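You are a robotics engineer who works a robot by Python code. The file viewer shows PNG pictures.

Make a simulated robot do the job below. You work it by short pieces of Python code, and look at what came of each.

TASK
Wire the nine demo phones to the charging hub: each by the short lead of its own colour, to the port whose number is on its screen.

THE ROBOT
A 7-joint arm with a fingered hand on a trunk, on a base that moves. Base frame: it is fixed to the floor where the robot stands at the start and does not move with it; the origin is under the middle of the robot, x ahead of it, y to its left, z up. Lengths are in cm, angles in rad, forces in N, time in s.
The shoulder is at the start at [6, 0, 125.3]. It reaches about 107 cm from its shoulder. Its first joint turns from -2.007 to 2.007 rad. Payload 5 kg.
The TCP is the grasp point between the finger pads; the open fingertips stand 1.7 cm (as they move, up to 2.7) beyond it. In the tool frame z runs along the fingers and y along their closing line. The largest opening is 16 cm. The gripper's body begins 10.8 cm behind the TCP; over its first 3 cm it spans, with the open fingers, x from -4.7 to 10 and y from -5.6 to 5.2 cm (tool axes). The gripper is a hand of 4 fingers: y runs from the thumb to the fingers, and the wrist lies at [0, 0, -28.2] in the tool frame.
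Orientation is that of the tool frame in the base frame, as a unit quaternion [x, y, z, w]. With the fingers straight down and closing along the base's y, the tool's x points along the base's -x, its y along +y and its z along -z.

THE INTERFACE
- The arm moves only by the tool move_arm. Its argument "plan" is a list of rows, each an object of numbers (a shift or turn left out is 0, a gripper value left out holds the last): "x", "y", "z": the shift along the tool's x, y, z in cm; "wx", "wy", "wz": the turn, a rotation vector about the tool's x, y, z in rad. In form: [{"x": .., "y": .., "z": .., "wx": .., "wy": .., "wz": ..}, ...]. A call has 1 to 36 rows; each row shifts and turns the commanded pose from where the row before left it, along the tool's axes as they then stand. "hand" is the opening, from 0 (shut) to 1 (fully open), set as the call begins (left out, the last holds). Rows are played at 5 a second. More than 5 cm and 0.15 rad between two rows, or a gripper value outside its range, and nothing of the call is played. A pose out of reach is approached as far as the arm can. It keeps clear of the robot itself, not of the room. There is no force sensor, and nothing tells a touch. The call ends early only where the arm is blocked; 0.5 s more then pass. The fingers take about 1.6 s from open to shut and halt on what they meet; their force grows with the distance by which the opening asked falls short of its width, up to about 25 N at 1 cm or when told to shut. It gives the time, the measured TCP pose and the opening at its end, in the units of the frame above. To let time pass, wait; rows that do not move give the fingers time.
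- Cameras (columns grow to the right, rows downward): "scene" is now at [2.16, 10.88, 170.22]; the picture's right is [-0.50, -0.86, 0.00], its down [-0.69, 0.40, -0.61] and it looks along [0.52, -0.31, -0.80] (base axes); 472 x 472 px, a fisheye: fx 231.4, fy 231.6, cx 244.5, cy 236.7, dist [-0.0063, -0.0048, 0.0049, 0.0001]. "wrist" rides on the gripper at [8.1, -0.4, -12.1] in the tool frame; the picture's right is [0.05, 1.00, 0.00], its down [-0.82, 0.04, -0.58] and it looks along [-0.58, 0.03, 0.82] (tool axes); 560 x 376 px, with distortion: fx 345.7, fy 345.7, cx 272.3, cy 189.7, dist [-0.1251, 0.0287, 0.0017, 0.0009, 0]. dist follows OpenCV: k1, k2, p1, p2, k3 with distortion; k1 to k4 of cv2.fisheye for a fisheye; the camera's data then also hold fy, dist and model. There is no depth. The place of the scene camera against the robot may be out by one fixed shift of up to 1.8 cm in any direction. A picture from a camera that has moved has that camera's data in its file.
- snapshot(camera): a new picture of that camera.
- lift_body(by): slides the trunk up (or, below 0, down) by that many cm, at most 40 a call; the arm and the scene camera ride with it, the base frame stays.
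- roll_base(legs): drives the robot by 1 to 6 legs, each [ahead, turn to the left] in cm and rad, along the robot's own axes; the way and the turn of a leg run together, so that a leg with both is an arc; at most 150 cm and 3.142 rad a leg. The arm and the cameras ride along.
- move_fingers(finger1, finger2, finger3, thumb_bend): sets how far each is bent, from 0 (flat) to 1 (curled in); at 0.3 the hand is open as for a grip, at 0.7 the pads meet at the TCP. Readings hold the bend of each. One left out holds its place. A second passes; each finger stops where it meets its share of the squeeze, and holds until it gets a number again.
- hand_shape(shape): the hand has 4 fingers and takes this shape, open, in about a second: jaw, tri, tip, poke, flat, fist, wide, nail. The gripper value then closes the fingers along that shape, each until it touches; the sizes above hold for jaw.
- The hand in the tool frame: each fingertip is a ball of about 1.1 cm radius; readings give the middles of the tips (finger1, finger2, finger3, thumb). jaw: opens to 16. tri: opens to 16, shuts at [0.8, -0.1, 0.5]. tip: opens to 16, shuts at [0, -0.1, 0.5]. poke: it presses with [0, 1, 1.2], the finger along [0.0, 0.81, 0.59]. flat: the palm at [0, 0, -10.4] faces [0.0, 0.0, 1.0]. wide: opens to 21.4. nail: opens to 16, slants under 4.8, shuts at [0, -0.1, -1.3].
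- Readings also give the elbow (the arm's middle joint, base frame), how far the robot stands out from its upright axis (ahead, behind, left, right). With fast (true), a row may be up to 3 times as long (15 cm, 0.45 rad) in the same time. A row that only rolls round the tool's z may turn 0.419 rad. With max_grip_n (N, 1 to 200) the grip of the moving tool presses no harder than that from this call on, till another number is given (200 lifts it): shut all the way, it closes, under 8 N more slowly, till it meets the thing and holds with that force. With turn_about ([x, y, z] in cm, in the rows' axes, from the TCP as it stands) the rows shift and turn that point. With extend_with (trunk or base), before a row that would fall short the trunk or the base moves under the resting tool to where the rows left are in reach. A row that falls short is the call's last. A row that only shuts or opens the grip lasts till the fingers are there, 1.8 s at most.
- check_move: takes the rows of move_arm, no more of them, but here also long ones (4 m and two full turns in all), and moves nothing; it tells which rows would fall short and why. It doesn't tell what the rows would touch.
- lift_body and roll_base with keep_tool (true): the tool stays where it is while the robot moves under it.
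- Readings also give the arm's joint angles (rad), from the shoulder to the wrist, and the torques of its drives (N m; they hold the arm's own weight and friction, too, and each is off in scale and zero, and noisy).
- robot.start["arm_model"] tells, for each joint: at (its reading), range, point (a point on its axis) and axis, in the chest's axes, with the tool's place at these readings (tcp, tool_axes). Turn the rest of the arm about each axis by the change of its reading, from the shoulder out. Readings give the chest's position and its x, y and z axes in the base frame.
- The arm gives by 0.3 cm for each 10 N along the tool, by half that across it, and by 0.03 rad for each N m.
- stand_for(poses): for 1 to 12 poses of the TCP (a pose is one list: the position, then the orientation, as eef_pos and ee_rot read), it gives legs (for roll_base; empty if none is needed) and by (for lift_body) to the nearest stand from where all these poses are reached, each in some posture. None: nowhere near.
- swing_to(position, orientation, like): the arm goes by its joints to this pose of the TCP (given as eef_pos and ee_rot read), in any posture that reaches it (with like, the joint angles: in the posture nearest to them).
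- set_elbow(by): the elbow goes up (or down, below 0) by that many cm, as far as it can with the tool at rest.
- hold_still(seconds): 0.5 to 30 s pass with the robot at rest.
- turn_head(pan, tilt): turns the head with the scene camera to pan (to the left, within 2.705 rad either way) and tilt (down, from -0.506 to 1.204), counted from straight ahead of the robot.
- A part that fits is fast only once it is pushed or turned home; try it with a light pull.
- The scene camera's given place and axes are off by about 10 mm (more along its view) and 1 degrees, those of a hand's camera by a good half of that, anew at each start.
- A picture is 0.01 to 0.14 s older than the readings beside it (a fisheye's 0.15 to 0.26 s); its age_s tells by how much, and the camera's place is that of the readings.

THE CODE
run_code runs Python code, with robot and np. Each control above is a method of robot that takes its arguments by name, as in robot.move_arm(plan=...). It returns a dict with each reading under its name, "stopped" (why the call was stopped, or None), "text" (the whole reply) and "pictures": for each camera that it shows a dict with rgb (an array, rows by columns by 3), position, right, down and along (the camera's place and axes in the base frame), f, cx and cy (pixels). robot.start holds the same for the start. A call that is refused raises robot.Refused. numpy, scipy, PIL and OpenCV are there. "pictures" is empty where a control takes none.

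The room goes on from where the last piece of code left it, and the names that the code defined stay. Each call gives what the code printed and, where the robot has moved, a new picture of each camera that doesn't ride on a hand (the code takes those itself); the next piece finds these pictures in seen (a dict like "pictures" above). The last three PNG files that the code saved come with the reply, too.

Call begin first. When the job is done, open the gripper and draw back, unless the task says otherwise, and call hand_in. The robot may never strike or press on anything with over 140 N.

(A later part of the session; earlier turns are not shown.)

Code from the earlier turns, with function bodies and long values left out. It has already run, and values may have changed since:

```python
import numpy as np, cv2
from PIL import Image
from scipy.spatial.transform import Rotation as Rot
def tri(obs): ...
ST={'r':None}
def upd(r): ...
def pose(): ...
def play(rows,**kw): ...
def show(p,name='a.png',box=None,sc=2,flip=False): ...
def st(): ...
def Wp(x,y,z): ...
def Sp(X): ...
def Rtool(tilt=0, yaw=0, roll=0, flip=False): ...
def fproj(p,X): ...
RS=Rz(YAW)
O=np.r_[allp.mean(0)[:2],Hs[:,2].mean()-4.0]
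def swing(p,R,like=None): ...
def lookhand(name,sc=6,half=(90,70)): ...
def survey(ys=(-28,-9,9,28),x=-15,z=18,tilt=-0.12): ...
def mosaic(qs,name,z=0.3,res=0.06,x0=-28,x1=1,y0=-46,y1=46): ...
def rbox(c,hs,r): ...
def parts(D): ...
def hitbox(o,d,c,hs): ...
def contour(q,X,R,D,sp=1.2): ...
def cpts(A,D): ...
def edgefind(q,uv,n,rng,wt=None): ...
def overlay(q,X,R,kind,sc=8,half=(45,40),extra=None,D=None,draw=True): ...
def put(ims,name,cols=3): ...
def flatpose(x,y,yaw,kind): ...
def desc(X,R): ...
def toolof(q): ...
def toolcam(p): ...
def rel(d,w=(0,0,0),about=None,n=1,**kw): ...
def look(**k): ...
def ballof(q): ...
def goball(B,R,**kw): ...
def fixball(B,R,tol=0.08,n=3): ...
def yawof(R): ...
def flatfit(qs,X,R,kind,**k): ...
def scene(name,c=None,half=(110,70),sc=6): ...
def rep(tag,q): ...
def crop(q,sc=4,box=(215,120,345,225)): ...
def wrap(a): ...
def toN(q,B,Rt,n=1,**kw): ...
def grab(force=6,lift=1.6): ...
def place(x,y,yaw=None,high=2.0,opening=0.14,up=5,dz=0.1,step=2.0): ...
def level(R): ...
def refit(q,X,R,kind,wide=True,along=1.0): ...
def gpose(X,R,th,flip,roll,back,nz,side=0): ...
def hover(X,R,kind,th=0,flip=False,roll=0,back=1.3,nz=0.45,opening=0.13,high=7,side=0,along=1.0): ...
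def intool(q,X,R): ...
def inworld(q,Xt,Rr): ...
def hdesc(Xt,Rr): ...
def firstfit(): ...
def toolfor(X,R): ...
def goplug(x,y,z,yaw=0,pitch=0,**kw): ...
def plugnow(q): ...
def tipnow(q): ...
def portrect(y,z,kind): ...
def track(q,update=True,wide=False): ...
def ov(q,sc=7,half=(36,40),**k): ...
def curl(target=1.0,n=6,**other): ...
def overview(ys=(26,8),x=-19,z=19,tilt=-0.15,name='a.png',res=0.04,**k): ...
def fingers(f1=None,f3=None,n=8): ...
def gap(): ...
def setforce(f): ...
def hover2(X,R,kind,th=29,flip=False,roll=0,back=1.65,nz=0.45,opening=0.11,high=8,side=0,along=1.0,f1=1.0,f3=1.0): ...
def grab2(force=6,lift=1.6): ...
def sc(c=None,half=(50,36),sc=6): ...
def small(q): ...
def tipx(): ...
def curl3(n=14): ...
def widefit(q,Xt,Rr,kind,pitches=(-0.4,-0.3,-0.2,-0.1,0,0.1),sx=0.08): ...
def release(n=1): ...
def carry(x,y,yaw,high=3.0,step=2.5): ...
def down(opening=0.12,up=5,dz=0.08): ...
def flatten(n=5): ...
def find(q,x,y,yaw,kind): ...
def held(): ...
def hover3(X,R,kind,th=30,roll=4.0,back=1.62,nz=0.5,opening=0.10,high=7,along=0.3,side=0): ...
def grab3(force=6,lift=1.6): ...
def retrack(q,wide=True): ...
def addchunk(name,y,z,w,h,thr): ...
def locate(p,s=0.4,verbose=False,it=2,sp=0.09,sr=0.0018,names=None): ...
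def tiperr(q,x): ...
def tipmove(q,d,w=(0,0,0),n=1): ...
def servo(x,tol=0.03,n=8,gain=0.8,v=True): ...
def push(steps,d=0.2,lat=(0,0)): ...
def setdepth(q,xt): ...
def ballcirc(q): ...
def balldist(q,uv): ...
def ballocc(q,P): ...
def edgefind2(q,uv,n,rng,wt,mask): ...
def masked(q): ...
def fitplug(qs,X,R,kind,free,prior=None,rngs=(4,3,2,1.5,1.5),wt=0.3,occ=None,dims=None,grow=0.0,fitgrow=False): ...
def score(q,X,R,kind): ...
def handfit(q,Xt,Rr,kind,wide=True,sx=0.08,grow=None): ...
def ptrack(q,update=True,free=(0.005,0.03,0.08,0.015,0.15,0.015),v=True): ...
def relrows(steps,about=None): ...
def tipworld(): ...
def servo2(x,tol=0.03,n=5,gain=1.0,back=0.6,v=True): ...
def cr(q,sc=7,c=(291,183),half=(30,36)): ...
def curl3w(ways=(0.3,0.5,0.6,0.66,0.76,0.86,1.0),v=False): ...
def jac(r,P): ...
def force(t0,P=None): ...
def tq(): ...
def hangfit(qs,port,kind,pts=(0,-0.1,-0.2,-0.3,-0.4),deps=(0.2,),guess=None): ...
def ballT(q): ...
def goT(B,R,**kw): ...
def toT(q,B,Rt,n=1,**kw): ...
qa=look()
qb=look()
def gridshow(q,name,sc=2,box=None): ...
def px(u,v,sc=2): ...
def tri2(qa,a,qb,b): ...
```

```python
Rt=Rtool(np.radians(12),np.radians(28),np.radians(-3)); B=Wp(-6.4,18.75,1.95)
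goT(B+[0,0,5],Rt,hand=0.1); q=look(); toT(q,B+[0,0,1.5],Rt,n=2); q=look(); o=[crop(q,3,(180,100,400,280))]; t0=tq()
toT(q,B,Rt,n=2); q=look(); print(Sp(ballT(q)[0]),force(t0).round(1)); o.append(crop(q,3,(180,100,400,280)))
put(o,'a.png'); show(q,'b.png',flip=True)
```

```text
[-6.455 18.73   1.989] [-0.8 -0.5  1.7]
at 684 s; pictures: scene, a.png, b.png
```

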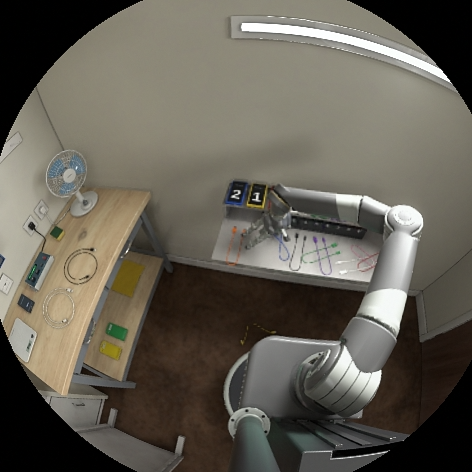

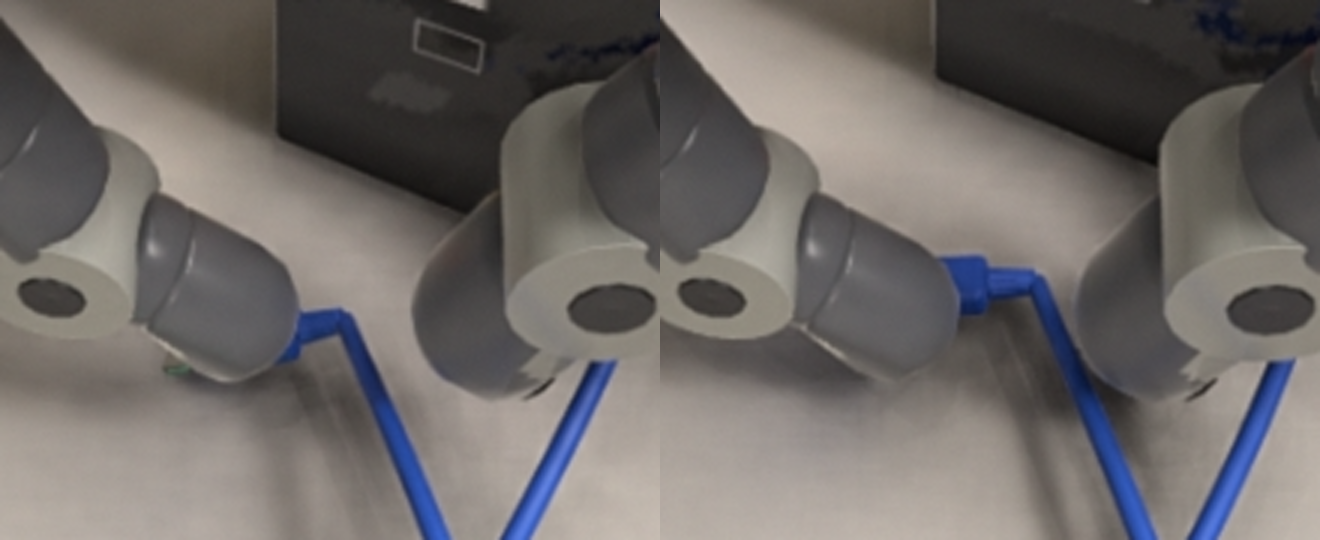

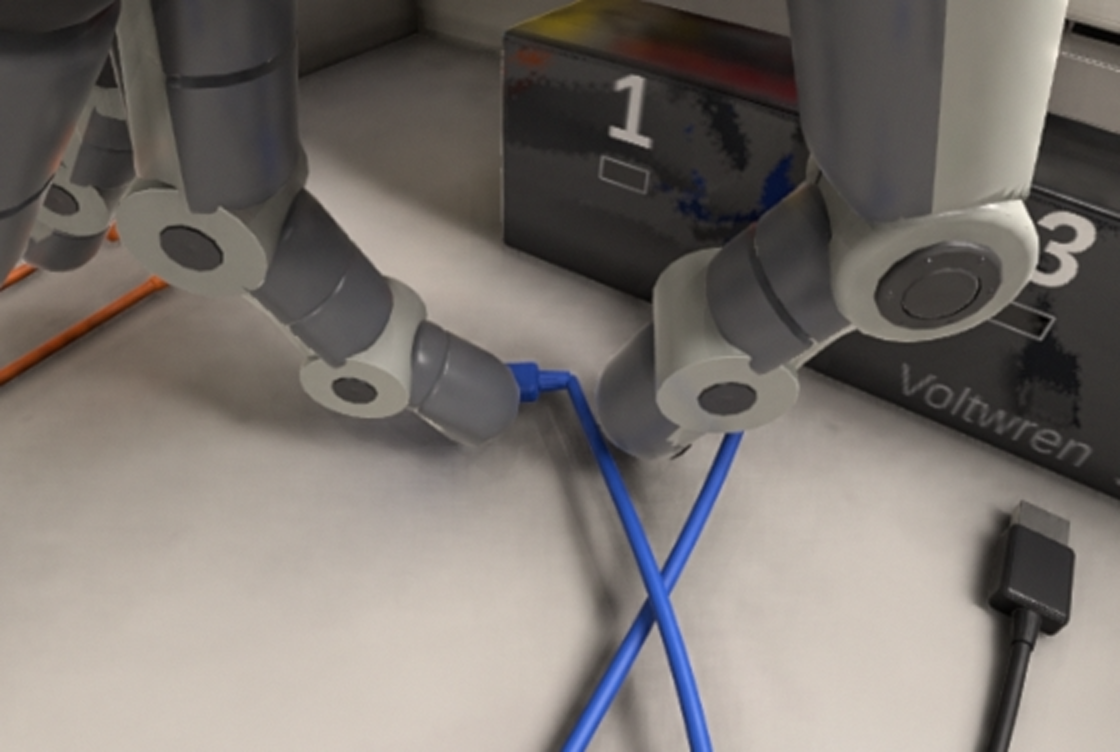

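```python
rel((0,0,3),n=2); goT(Wp(-8,24,7),Rtool(np.radians(10),0,0),hand=0.2); qa=look()
goT(Wp(-8,19,7),Rtool(np.radians(10),0,0)); qb=look()
show(qa,'a.png',flip=True); show(qb,'b.png',flip=True)
```

```text
at 687 s; pictures: scene, a.png, b.png
```

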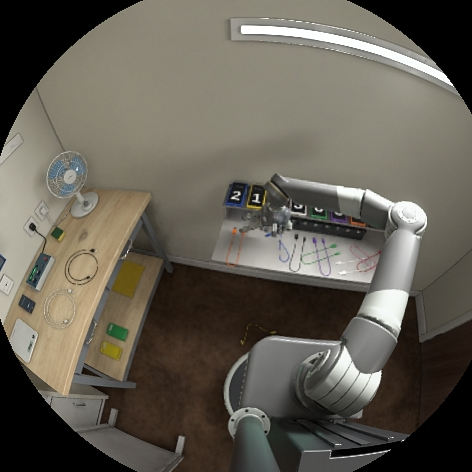

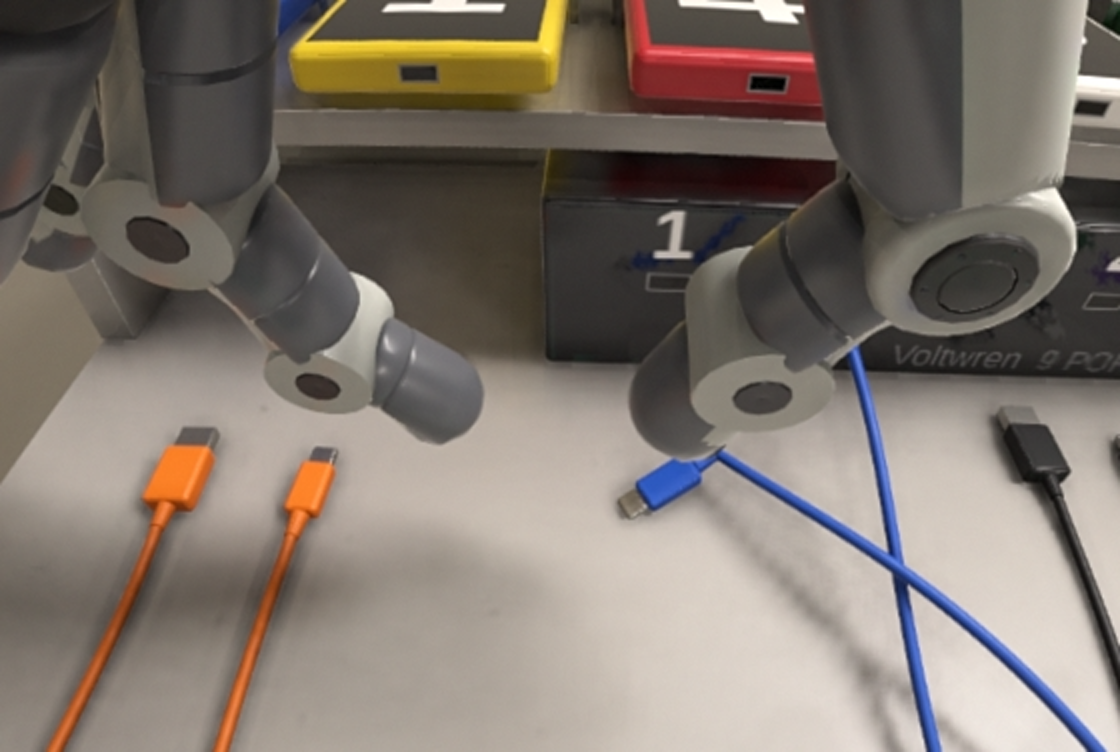

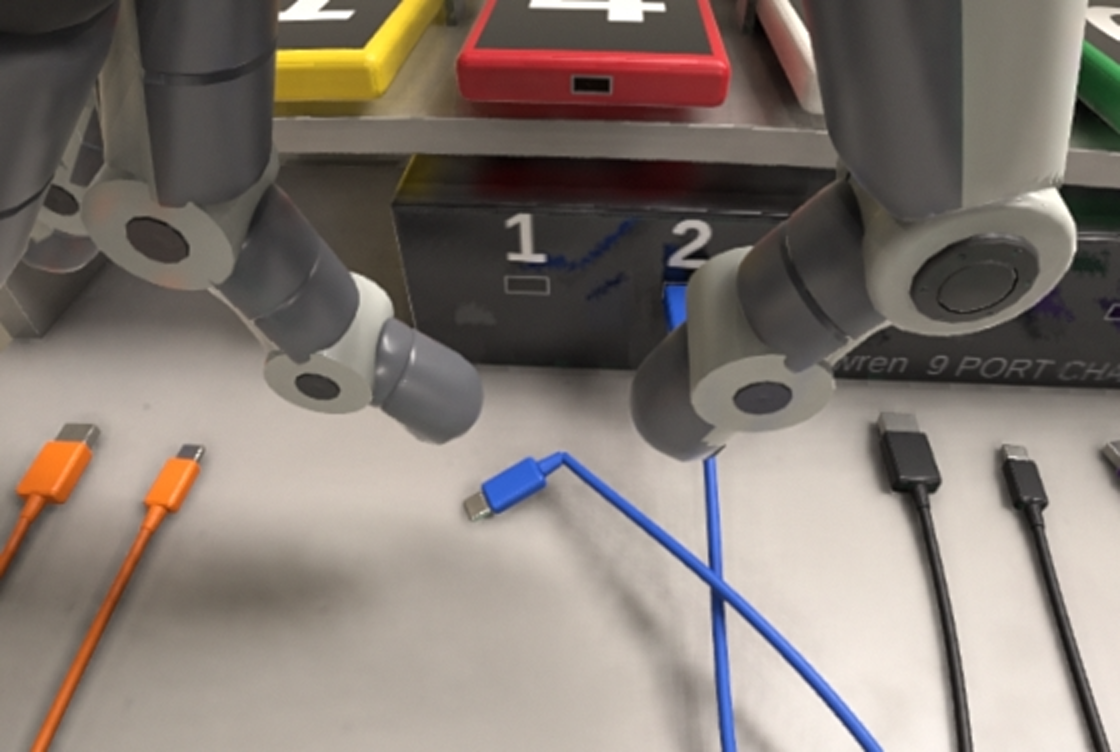

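```python
J=tri2(qa,(720,456),qb,(562,458))[0]; Nn=tri2(qa,(624,509),qb,(469,510))[0]; print(J,Nn)
u=(Nn-J); u[2]=0; u/=np.linalg.norm(u); C=Nn-u*1.75; print(C)
play([{}],hand=0.0,max_grip_n=10); flatten(3); ft=ST['r']['fingertips']; print(ft)
TB=np.array(ft[3]); Rt=Rtool(np.radians(5),0,np.radians(3))
def toP(q,P,Rt,pt,n=1,**kw):
    t,Rc=toolof(q); w=RS.T@Rot.from_matrix(Rt@Rc.T).as_rotvec()
    return rel((P-(t+Rc@pt))@RS,w,about=pose()[0]+pose()[1]@pt,n=n,**kw)
def ptof(q,pt): t,Rc=toolof(q); return Sp(t+Rc@pt)
q=look(); toP(q,Wp(C[0],C[1],3.2),Rt,TB,n=2); q=look(); t0=tq(); o=[crop(q,3,(180,100,400,280))]
toP(q,Wp(C[0],C[1],2.0),Rt,TB,n=3); q=look(); print(ptof(q,TB),force(t0).round(1))
for i in range(3):
    rel((0,0,-0.12)); q=look(); F=force(t0); print(ptof(q,TB),F.round(1))
    if F[2]<-2: break
o.append(crop(q,3,(180,100,400,280))); put(o,'a.png')
```

```text
[-5.288 19.31   1.594] [-6.301 22.128  0.102]
[-5.709 20.481  0.102]
[[3.06, 12.56, -1.58], [-0.01, 0.64, 0.57], [-3.03, 12.6, -1.67], [0.03, -1.22, 0.41]]
[-5.729 20.543  2.026] [-0.8  0.1 -1.4]
[-5.832 20.514  2.049] [-0.6  0.5 -2.7]
at 693 s; pictures: scene, a.png
```

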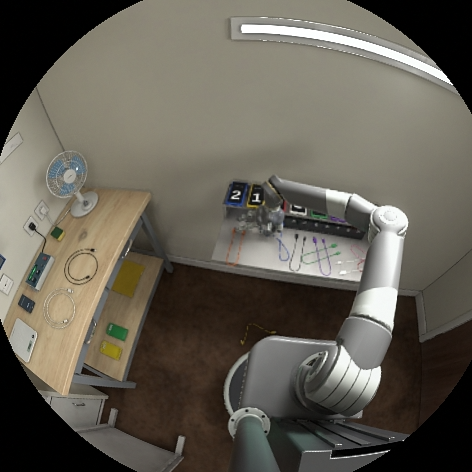

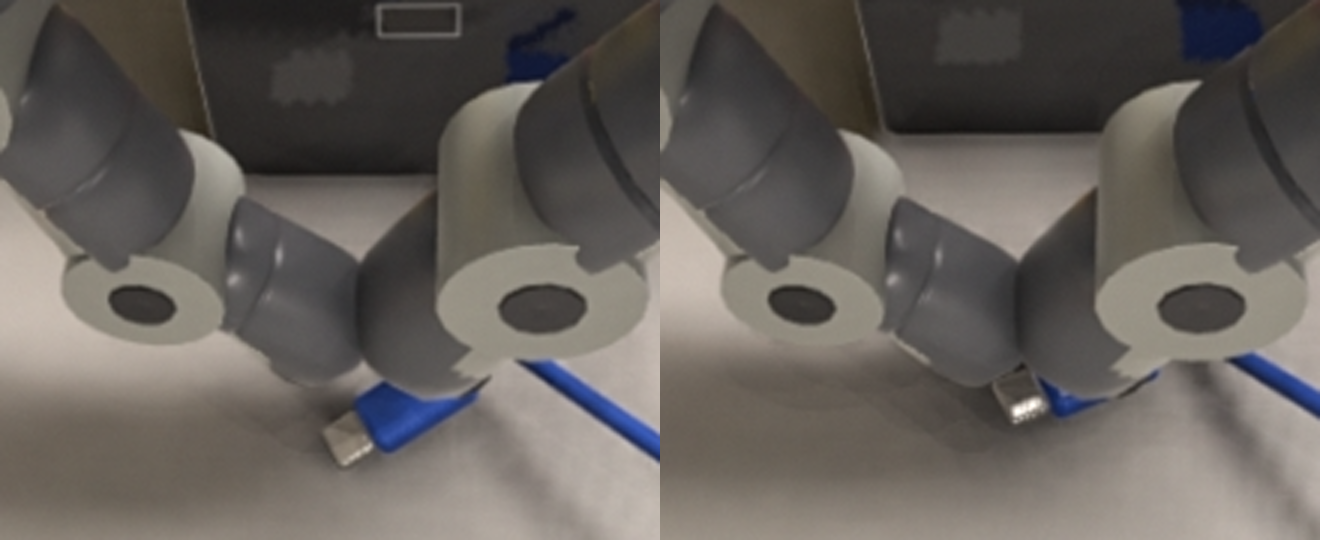

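```python
o=[]
for d in [(-0.7,0.8,0),(-0.8,0.8,0)]:
    rel(d,n=2); q=look(); print(ptof(q,TB),force(t0).round(1)); o.append(crop(q,3,(180,100,400,280)))
put(o,'a.png')
```

```text
[-6.556 21.362  2.001] [-0.6  0.3 -2.7]
[-7.186 22.075  1.801] [-0.4 -0.1 -0.4]
at 695 s; pictures: scene, a.png
```

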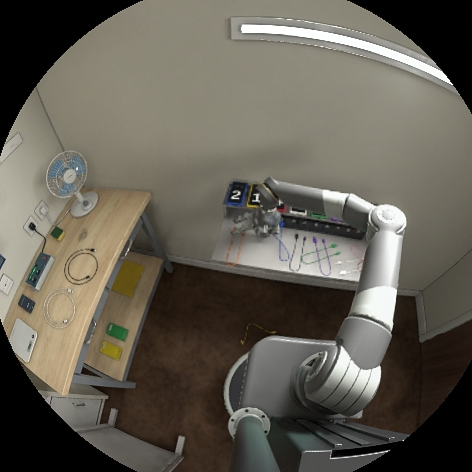

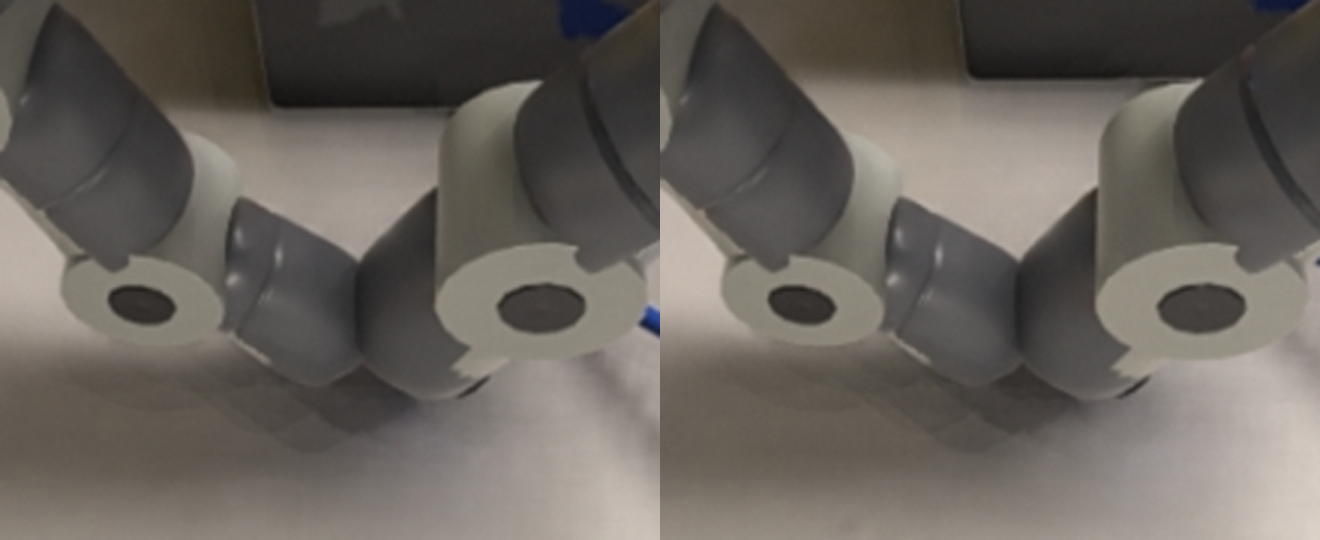

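```python
rel((0,0,3),n=2); goT(Wp(-7,23.5,7),Rtool(np.radians(10),0,0),hand=0.3,max_grip_n=200); qa=look()
goT(Wp(-7,19,7),Rtool(np.radians(10),0,0)); qb=look()
show(qa,'a.png',flip=True); show(qb,'b.png',flip=True)
```

```text
at 697 s; pictures: scene, a.png, b.png
```

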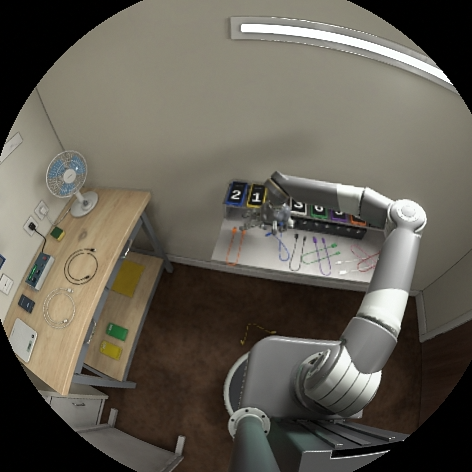

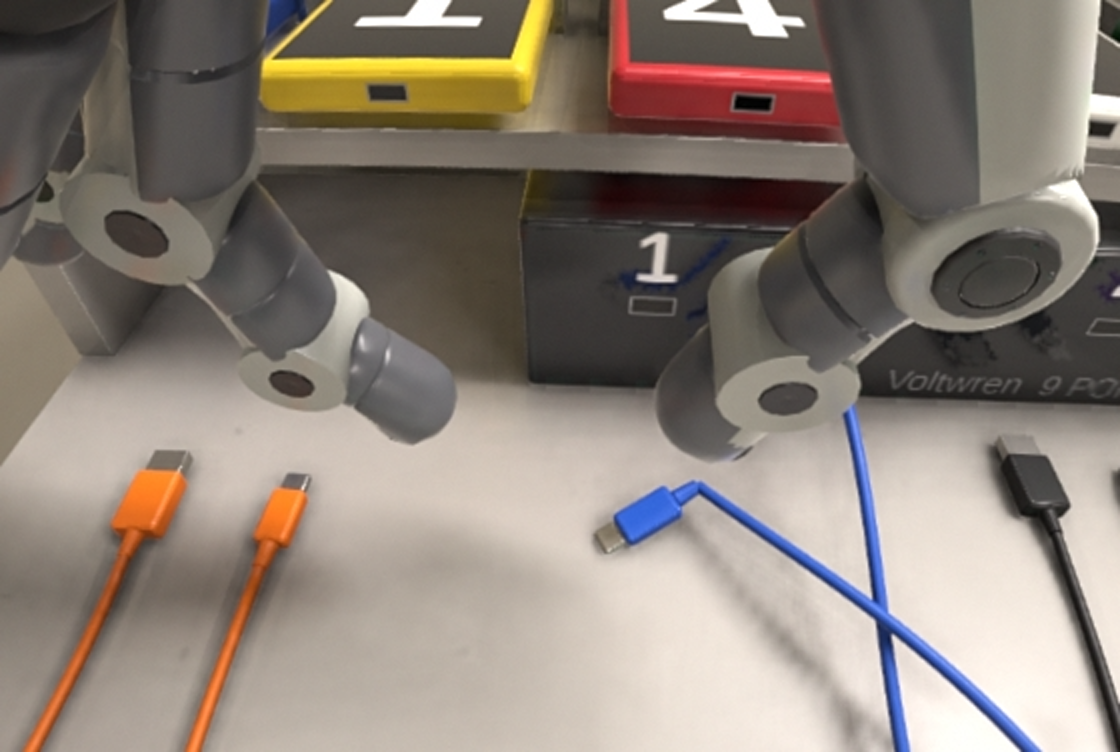

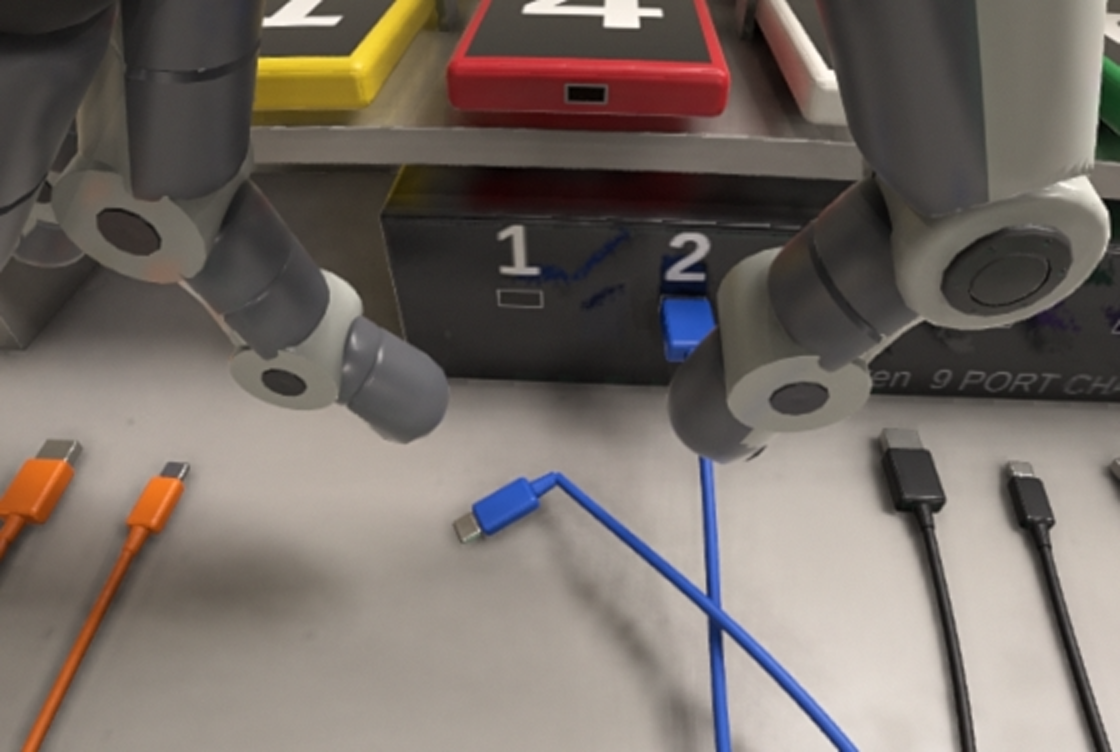

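```python
open('lib12.py','a').write('''
def hsvmask(q,col):
    h=cv2.cvtColor(q['rgb'],cv2.COLOR_RGB2HSV).astype(int); H,S,V=h[...,0],h[...,1],h[...,2]
    return {'blue':(abs(H-111)<8)&(S>120),'orange':(abs(H-12)<7)&(S>130),'yellow':(abs(H-26)<7)&(S>120),'green':(abs(H-68)<14)&(S>90),'purple':(abs(H-135)<9)&(S>110),
            'red':((H<5)|(H>173))&(S>140),'pink':(H>155)&(H<176)&(S>50)&(S<150)&(V>110),'white':(S<28)&(V>215),'black':V<60}[col]
def carve(qs,col,xr,yr,zr=(0.1,5),res=0.08):
    """points that lie on the colour in all views"""
    g=np.stack(np.meshgrid(np.arange(*xr,res),np.arange(*yr,res),np.arange(*zr,res),indexing='ij'),-1).reshape(-1,3)
    for q in qs:
        m=hsvmask(q,col); uv=fproj(q,O+g@RS.T).round().astype(int); ok=(uv[:,0]>=0)&(uv[:,0]<560)&(uv[:,1]>=0)&(uv[:,1]<376)
        g=g[ok]; uv=uv[ok]; g=g[m[uv[:,1],uv[:,0]]]
    return g
'''); exec(open('lib12.py').read())
qs=[]
for y in (17.5,13,8.5):
    goT(Wp(-15.5,y,9),Rtool(np.radians(5),0,0),hand=0.6); qs.append(look())
g=carve(qs,'blue',(-18,-9),(9,14.6))
for x in np.arange(-17,-9,1.0):
    m=abs(g[:,0]-x)<0.15
    if m.any(): print(x,g[m].mean(0).round(2),g[m].std(0).round(2))
show(qs[1],'a.png',flip=True); print([q['nlm'] for q in qs])
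```

```text
-17.0 [-17.    11.97   0.71] [0.09 1.46 0.42]
-16.0 [-16.    12.14   0.96] [0.07 1.85 0.5 ]
-15.0 [-15.    10.97   1.65] [0.09 0.11 0.29]
-14.0 [-14.    11.53   1.89] [0.07 0.14 0.31]
-13.0 [-13.    12.24   2.08] [0.09 0.18 0.34]
-12.0 [-12.    13.03   2.23] [0.06 0.2  0.35]
-11.0 [-11.    13.96   2.39] [0.09 0.27 0.41]
-10.0 [-10.04  14.44   1.88] [0.05 0.09 0.21]
[9, 8, 9]
at 700 s; pictures: scene, a.png
```

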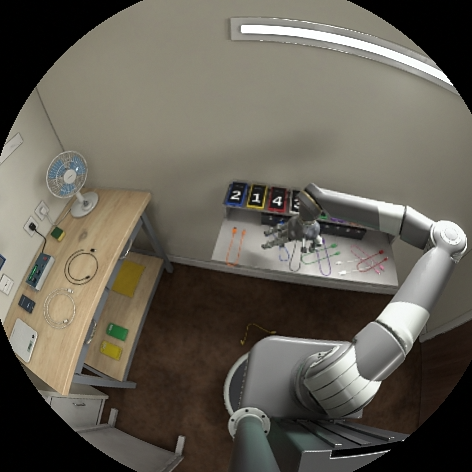

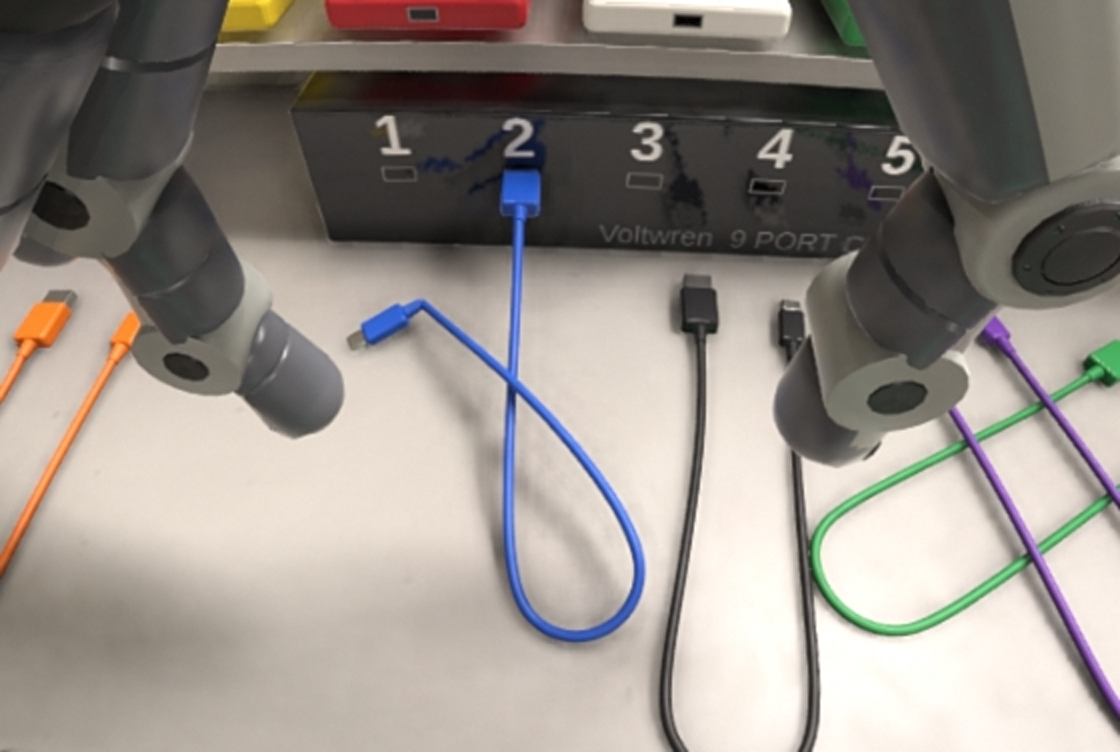

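```python
Rt=Rtool(np.radians(5),np.radians(36),np.radians(1)); B=Wp(-13.2,12.1,2.05)
goT(B+[0,0,5],Rt,hand=0.09); q=look(); toT(q,B+[0,0,1.5],Rt,n=2); q=look(); toT(q,B,Rt,n=2); q=look(); print(Sp(ballT(q)[0])); o=[crop(q,3,(180,100,400,280))]
play([{}],hand=0.0,max_grip_n=10); print(ST['r']['gripper_width']); rel((0,0,1.5),n=2); q=look(); o.append(crop(q,3,(180,100,400,280))); print(ST['r']['gripper_width'])
put(o,'a.png'); show(q,'b.png',flip=True)
```

```text
[-13.182  11.974   2.032]
0.0
0.0
at 705 s; pictures: scene, a.png, b.png
```

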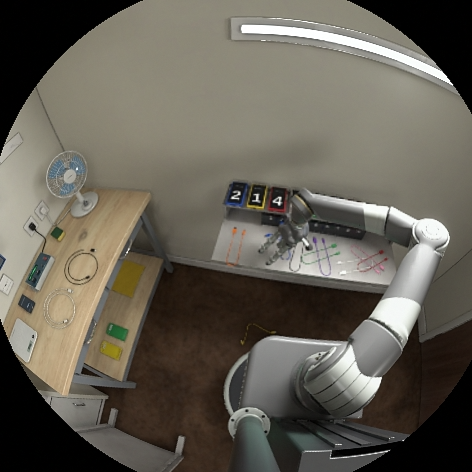

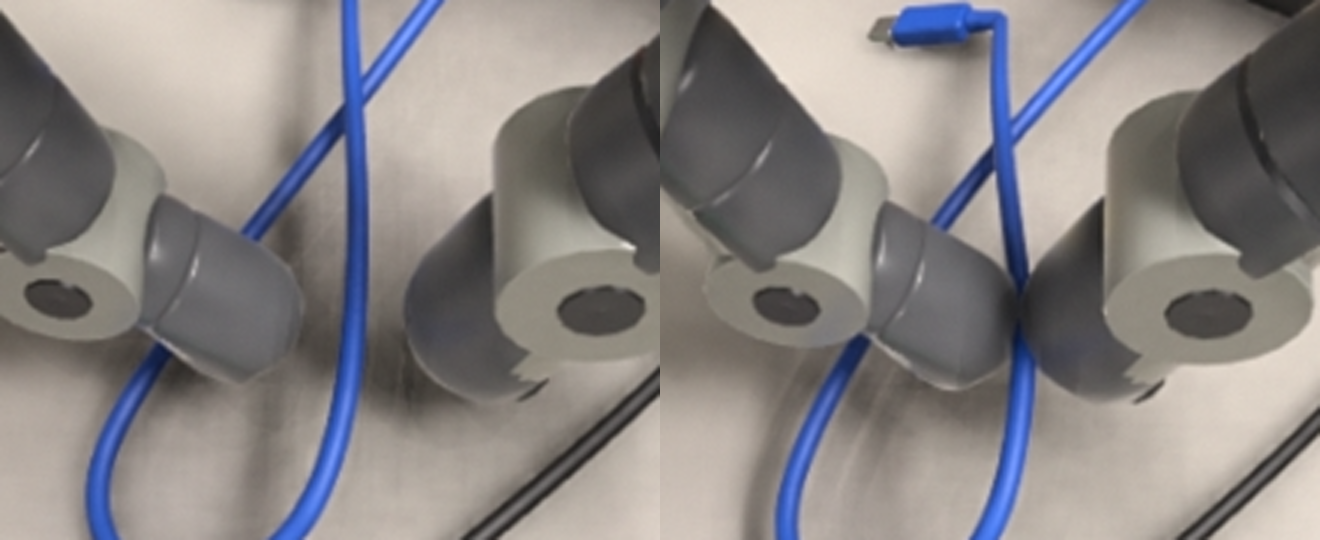

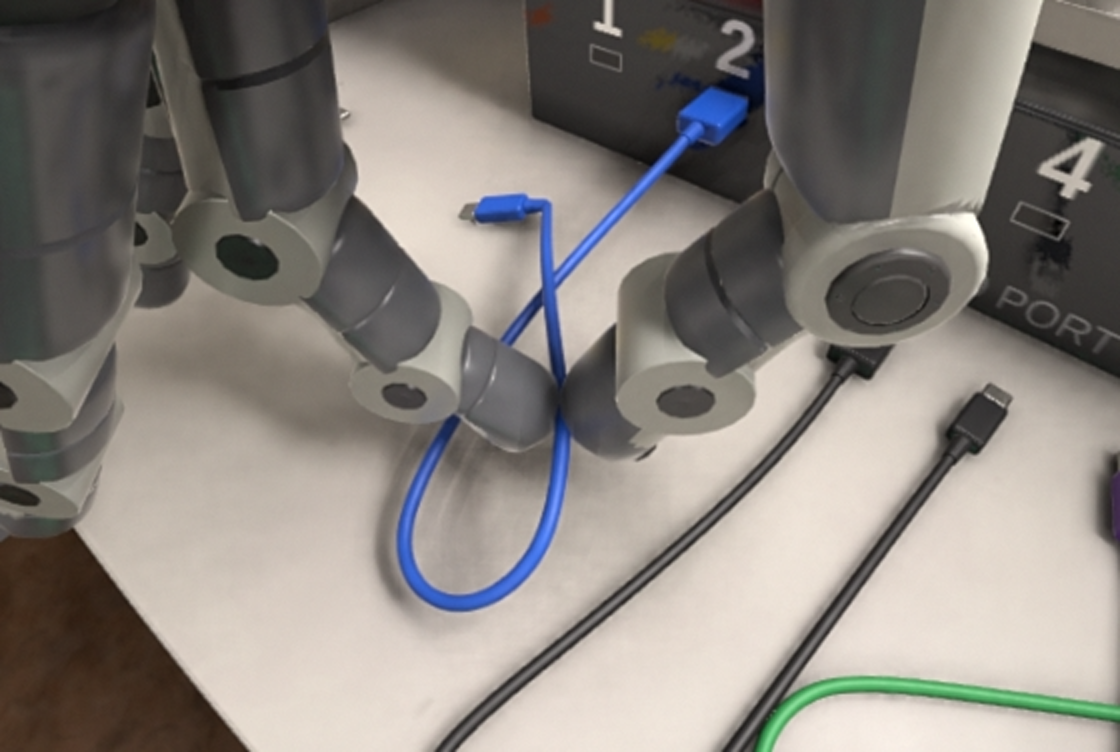

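```python
flatten(2); o=[]
for (x,y,z,yw) in [(-14,16,3.5,38),(-15,20,3.0,42),(-17.5,22,2.2,45)]:
    goT(Wp(x,y,z),Rtool(np.radians(5),np.radians(yw),np.radians(2)),step=1.5); q=look(); o.append(np.ascontiguousarray(q['rgb'][::-1,::-1]))
put(o,'a.png',cols=2)
```

```text
at 711 s; pictures: scene, a.png
```

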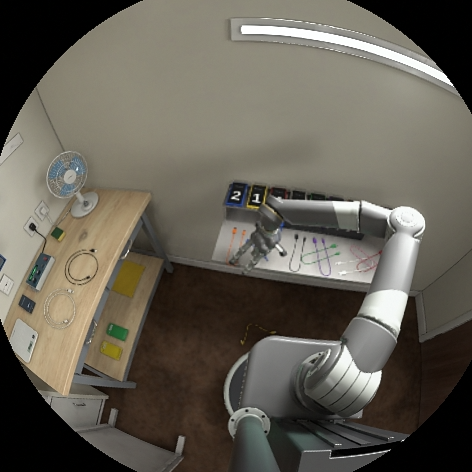

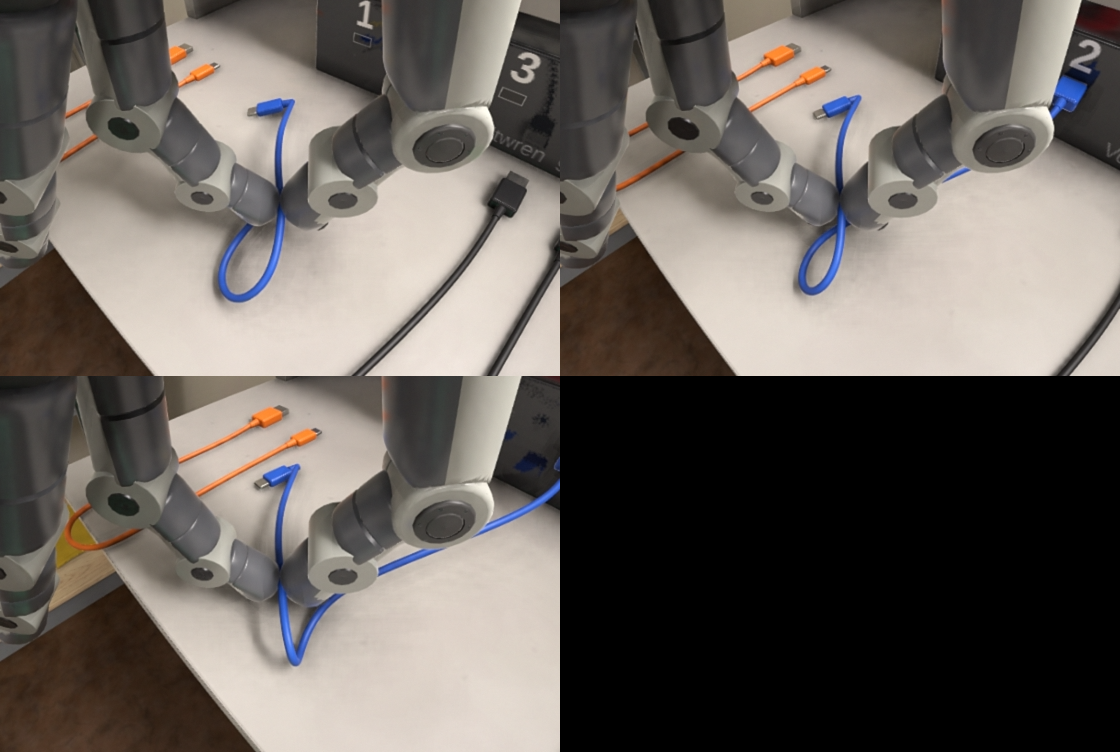

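```python
o=[]
for (x,y,z,yw,th) in [(-14,21,6,40,0),(-12,21,10,30,-15)]:
    goT(Wp(x,y,z),Rtool(np.radians(th),np.radians(yw),np.radians(2)),step=1.5); q=look(); o.append(np.ascontiguousarray(q['rgb'][::-1,::-1]))
put(o,'a.png',cols=2); show(q,'b.png',flip=True)
```

```text
at 715 s; pictures: scene, a.png, b.png
```

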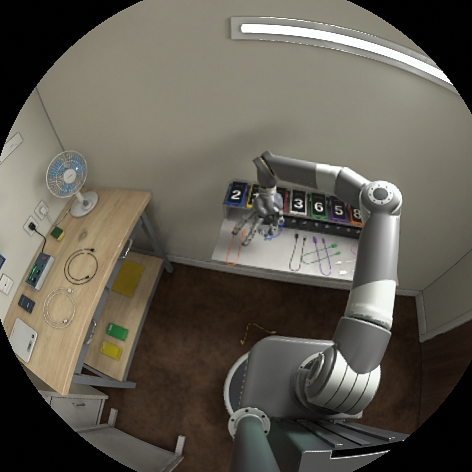

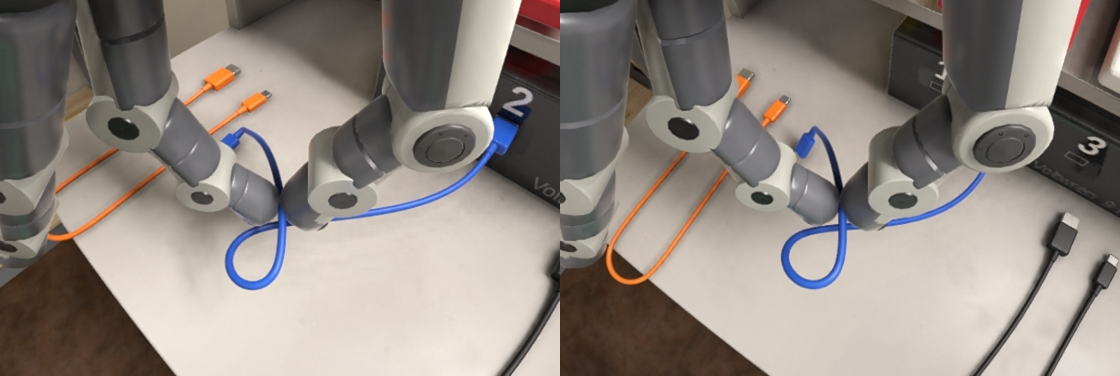

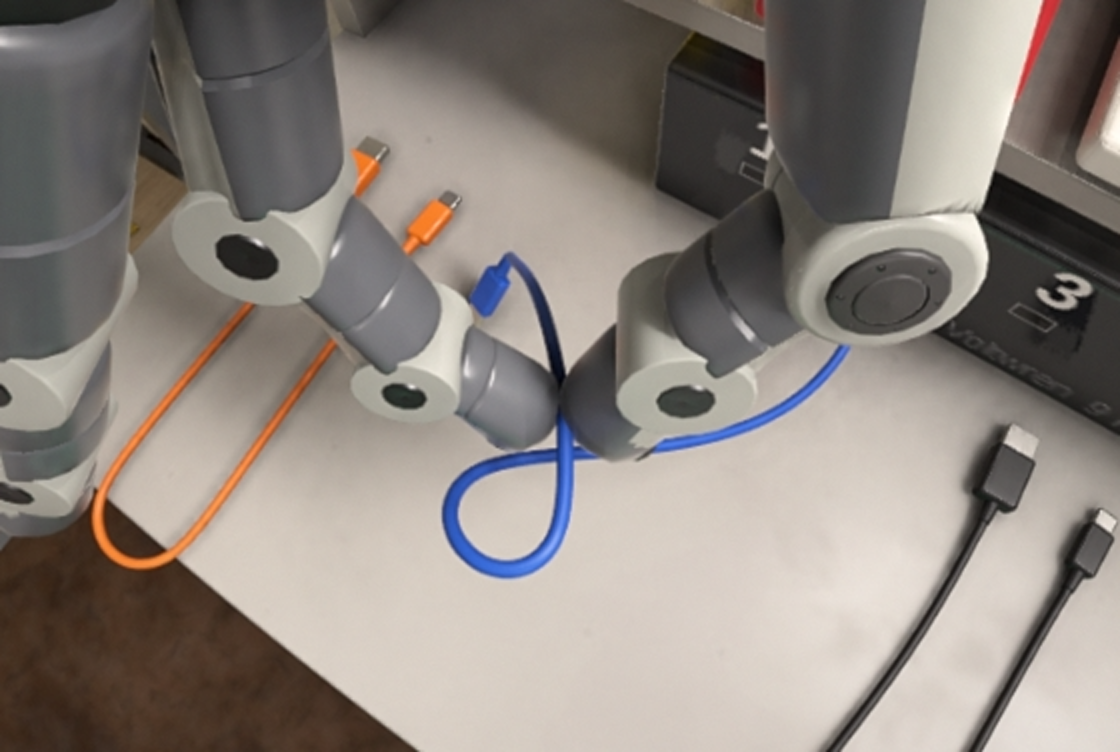

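```python
o=[]
for (x,y,z,yw,th) in [(-12.3,21,8.3,30,-15),(-14.3,20.6,6.8,30,-12),(-16.5,20.2,4.8,32,-6),(-18.3,19.8,2.6,34,0)]:
    goT(Wp(x,y,z),Rtool(np.radians(th),np.radians(yw),np.radians(2)),step=1.0); q=look(); o.append(np.ascontiguousarray(q['rgb'][::-1,::-1]))
put(o,'a.png',cols=2); show(q,'b.png',flip=True)
```

```text
at 721 s; pictures: scene, a.png, b.png
```

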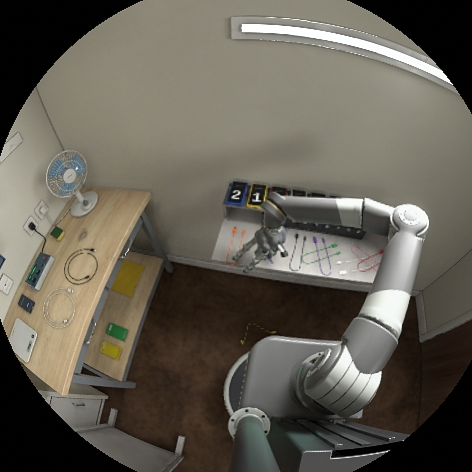

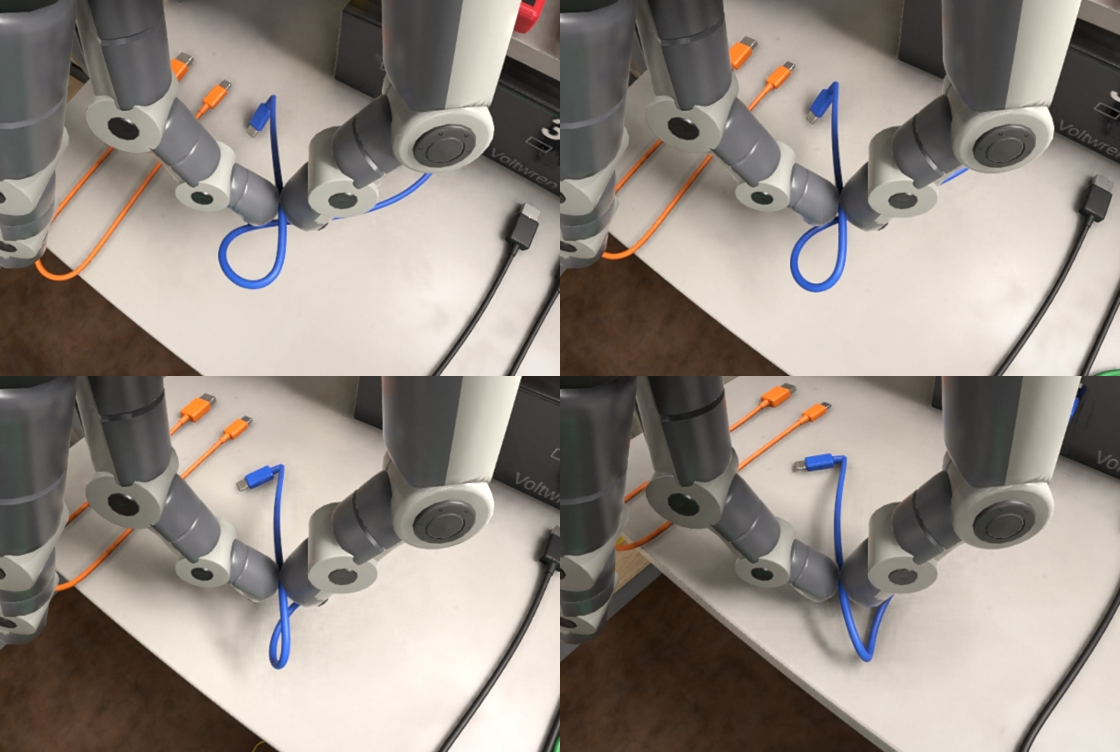

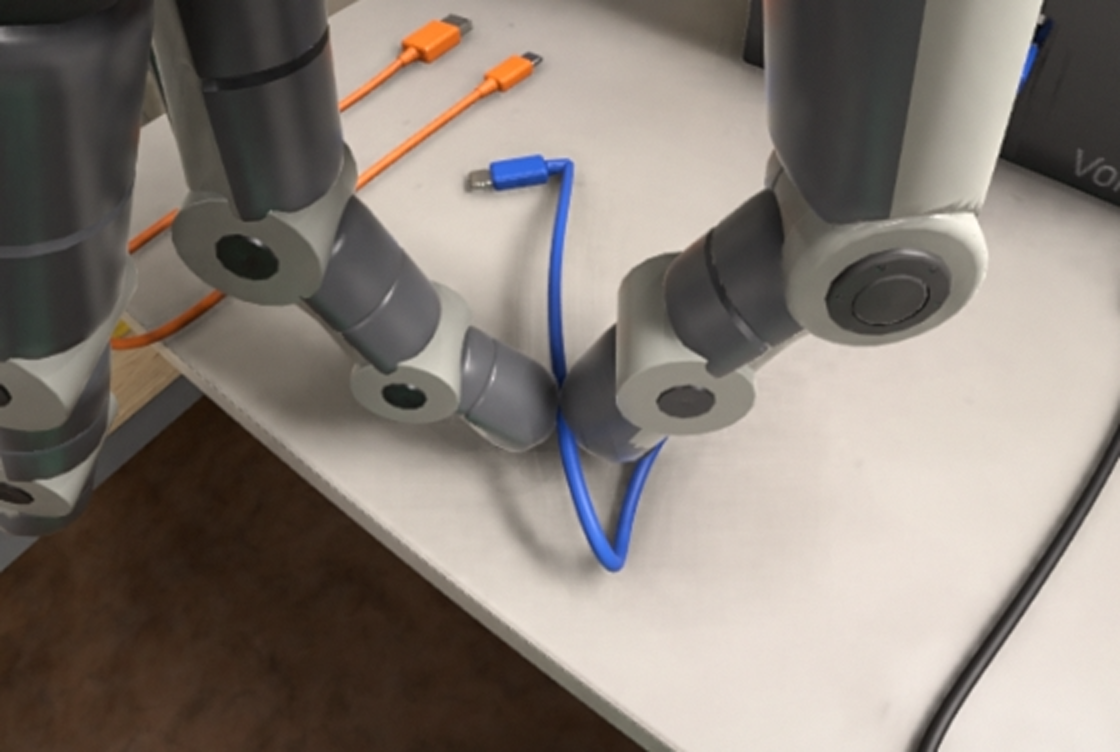

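```python
goT(Wp(-20.3,21,1.7),Rtool(0,np.radians(34),np.radians(3)),step=1.0); play([{}],hand=0.12,max_grip_n=200); rel((0,0,5),n=3)
goT(Wp(-13,26,9),Rtool(0,0,0),hand=0.6); qa=look(); goT(Wp(-13,19,9),Rtool(0,0,0)); qb=look()
show(qa,'a.png',flip=True); show(qb,'b.png',flip=True)
```

```text
at 727 s; pictures: scene, a.png, b.png
```

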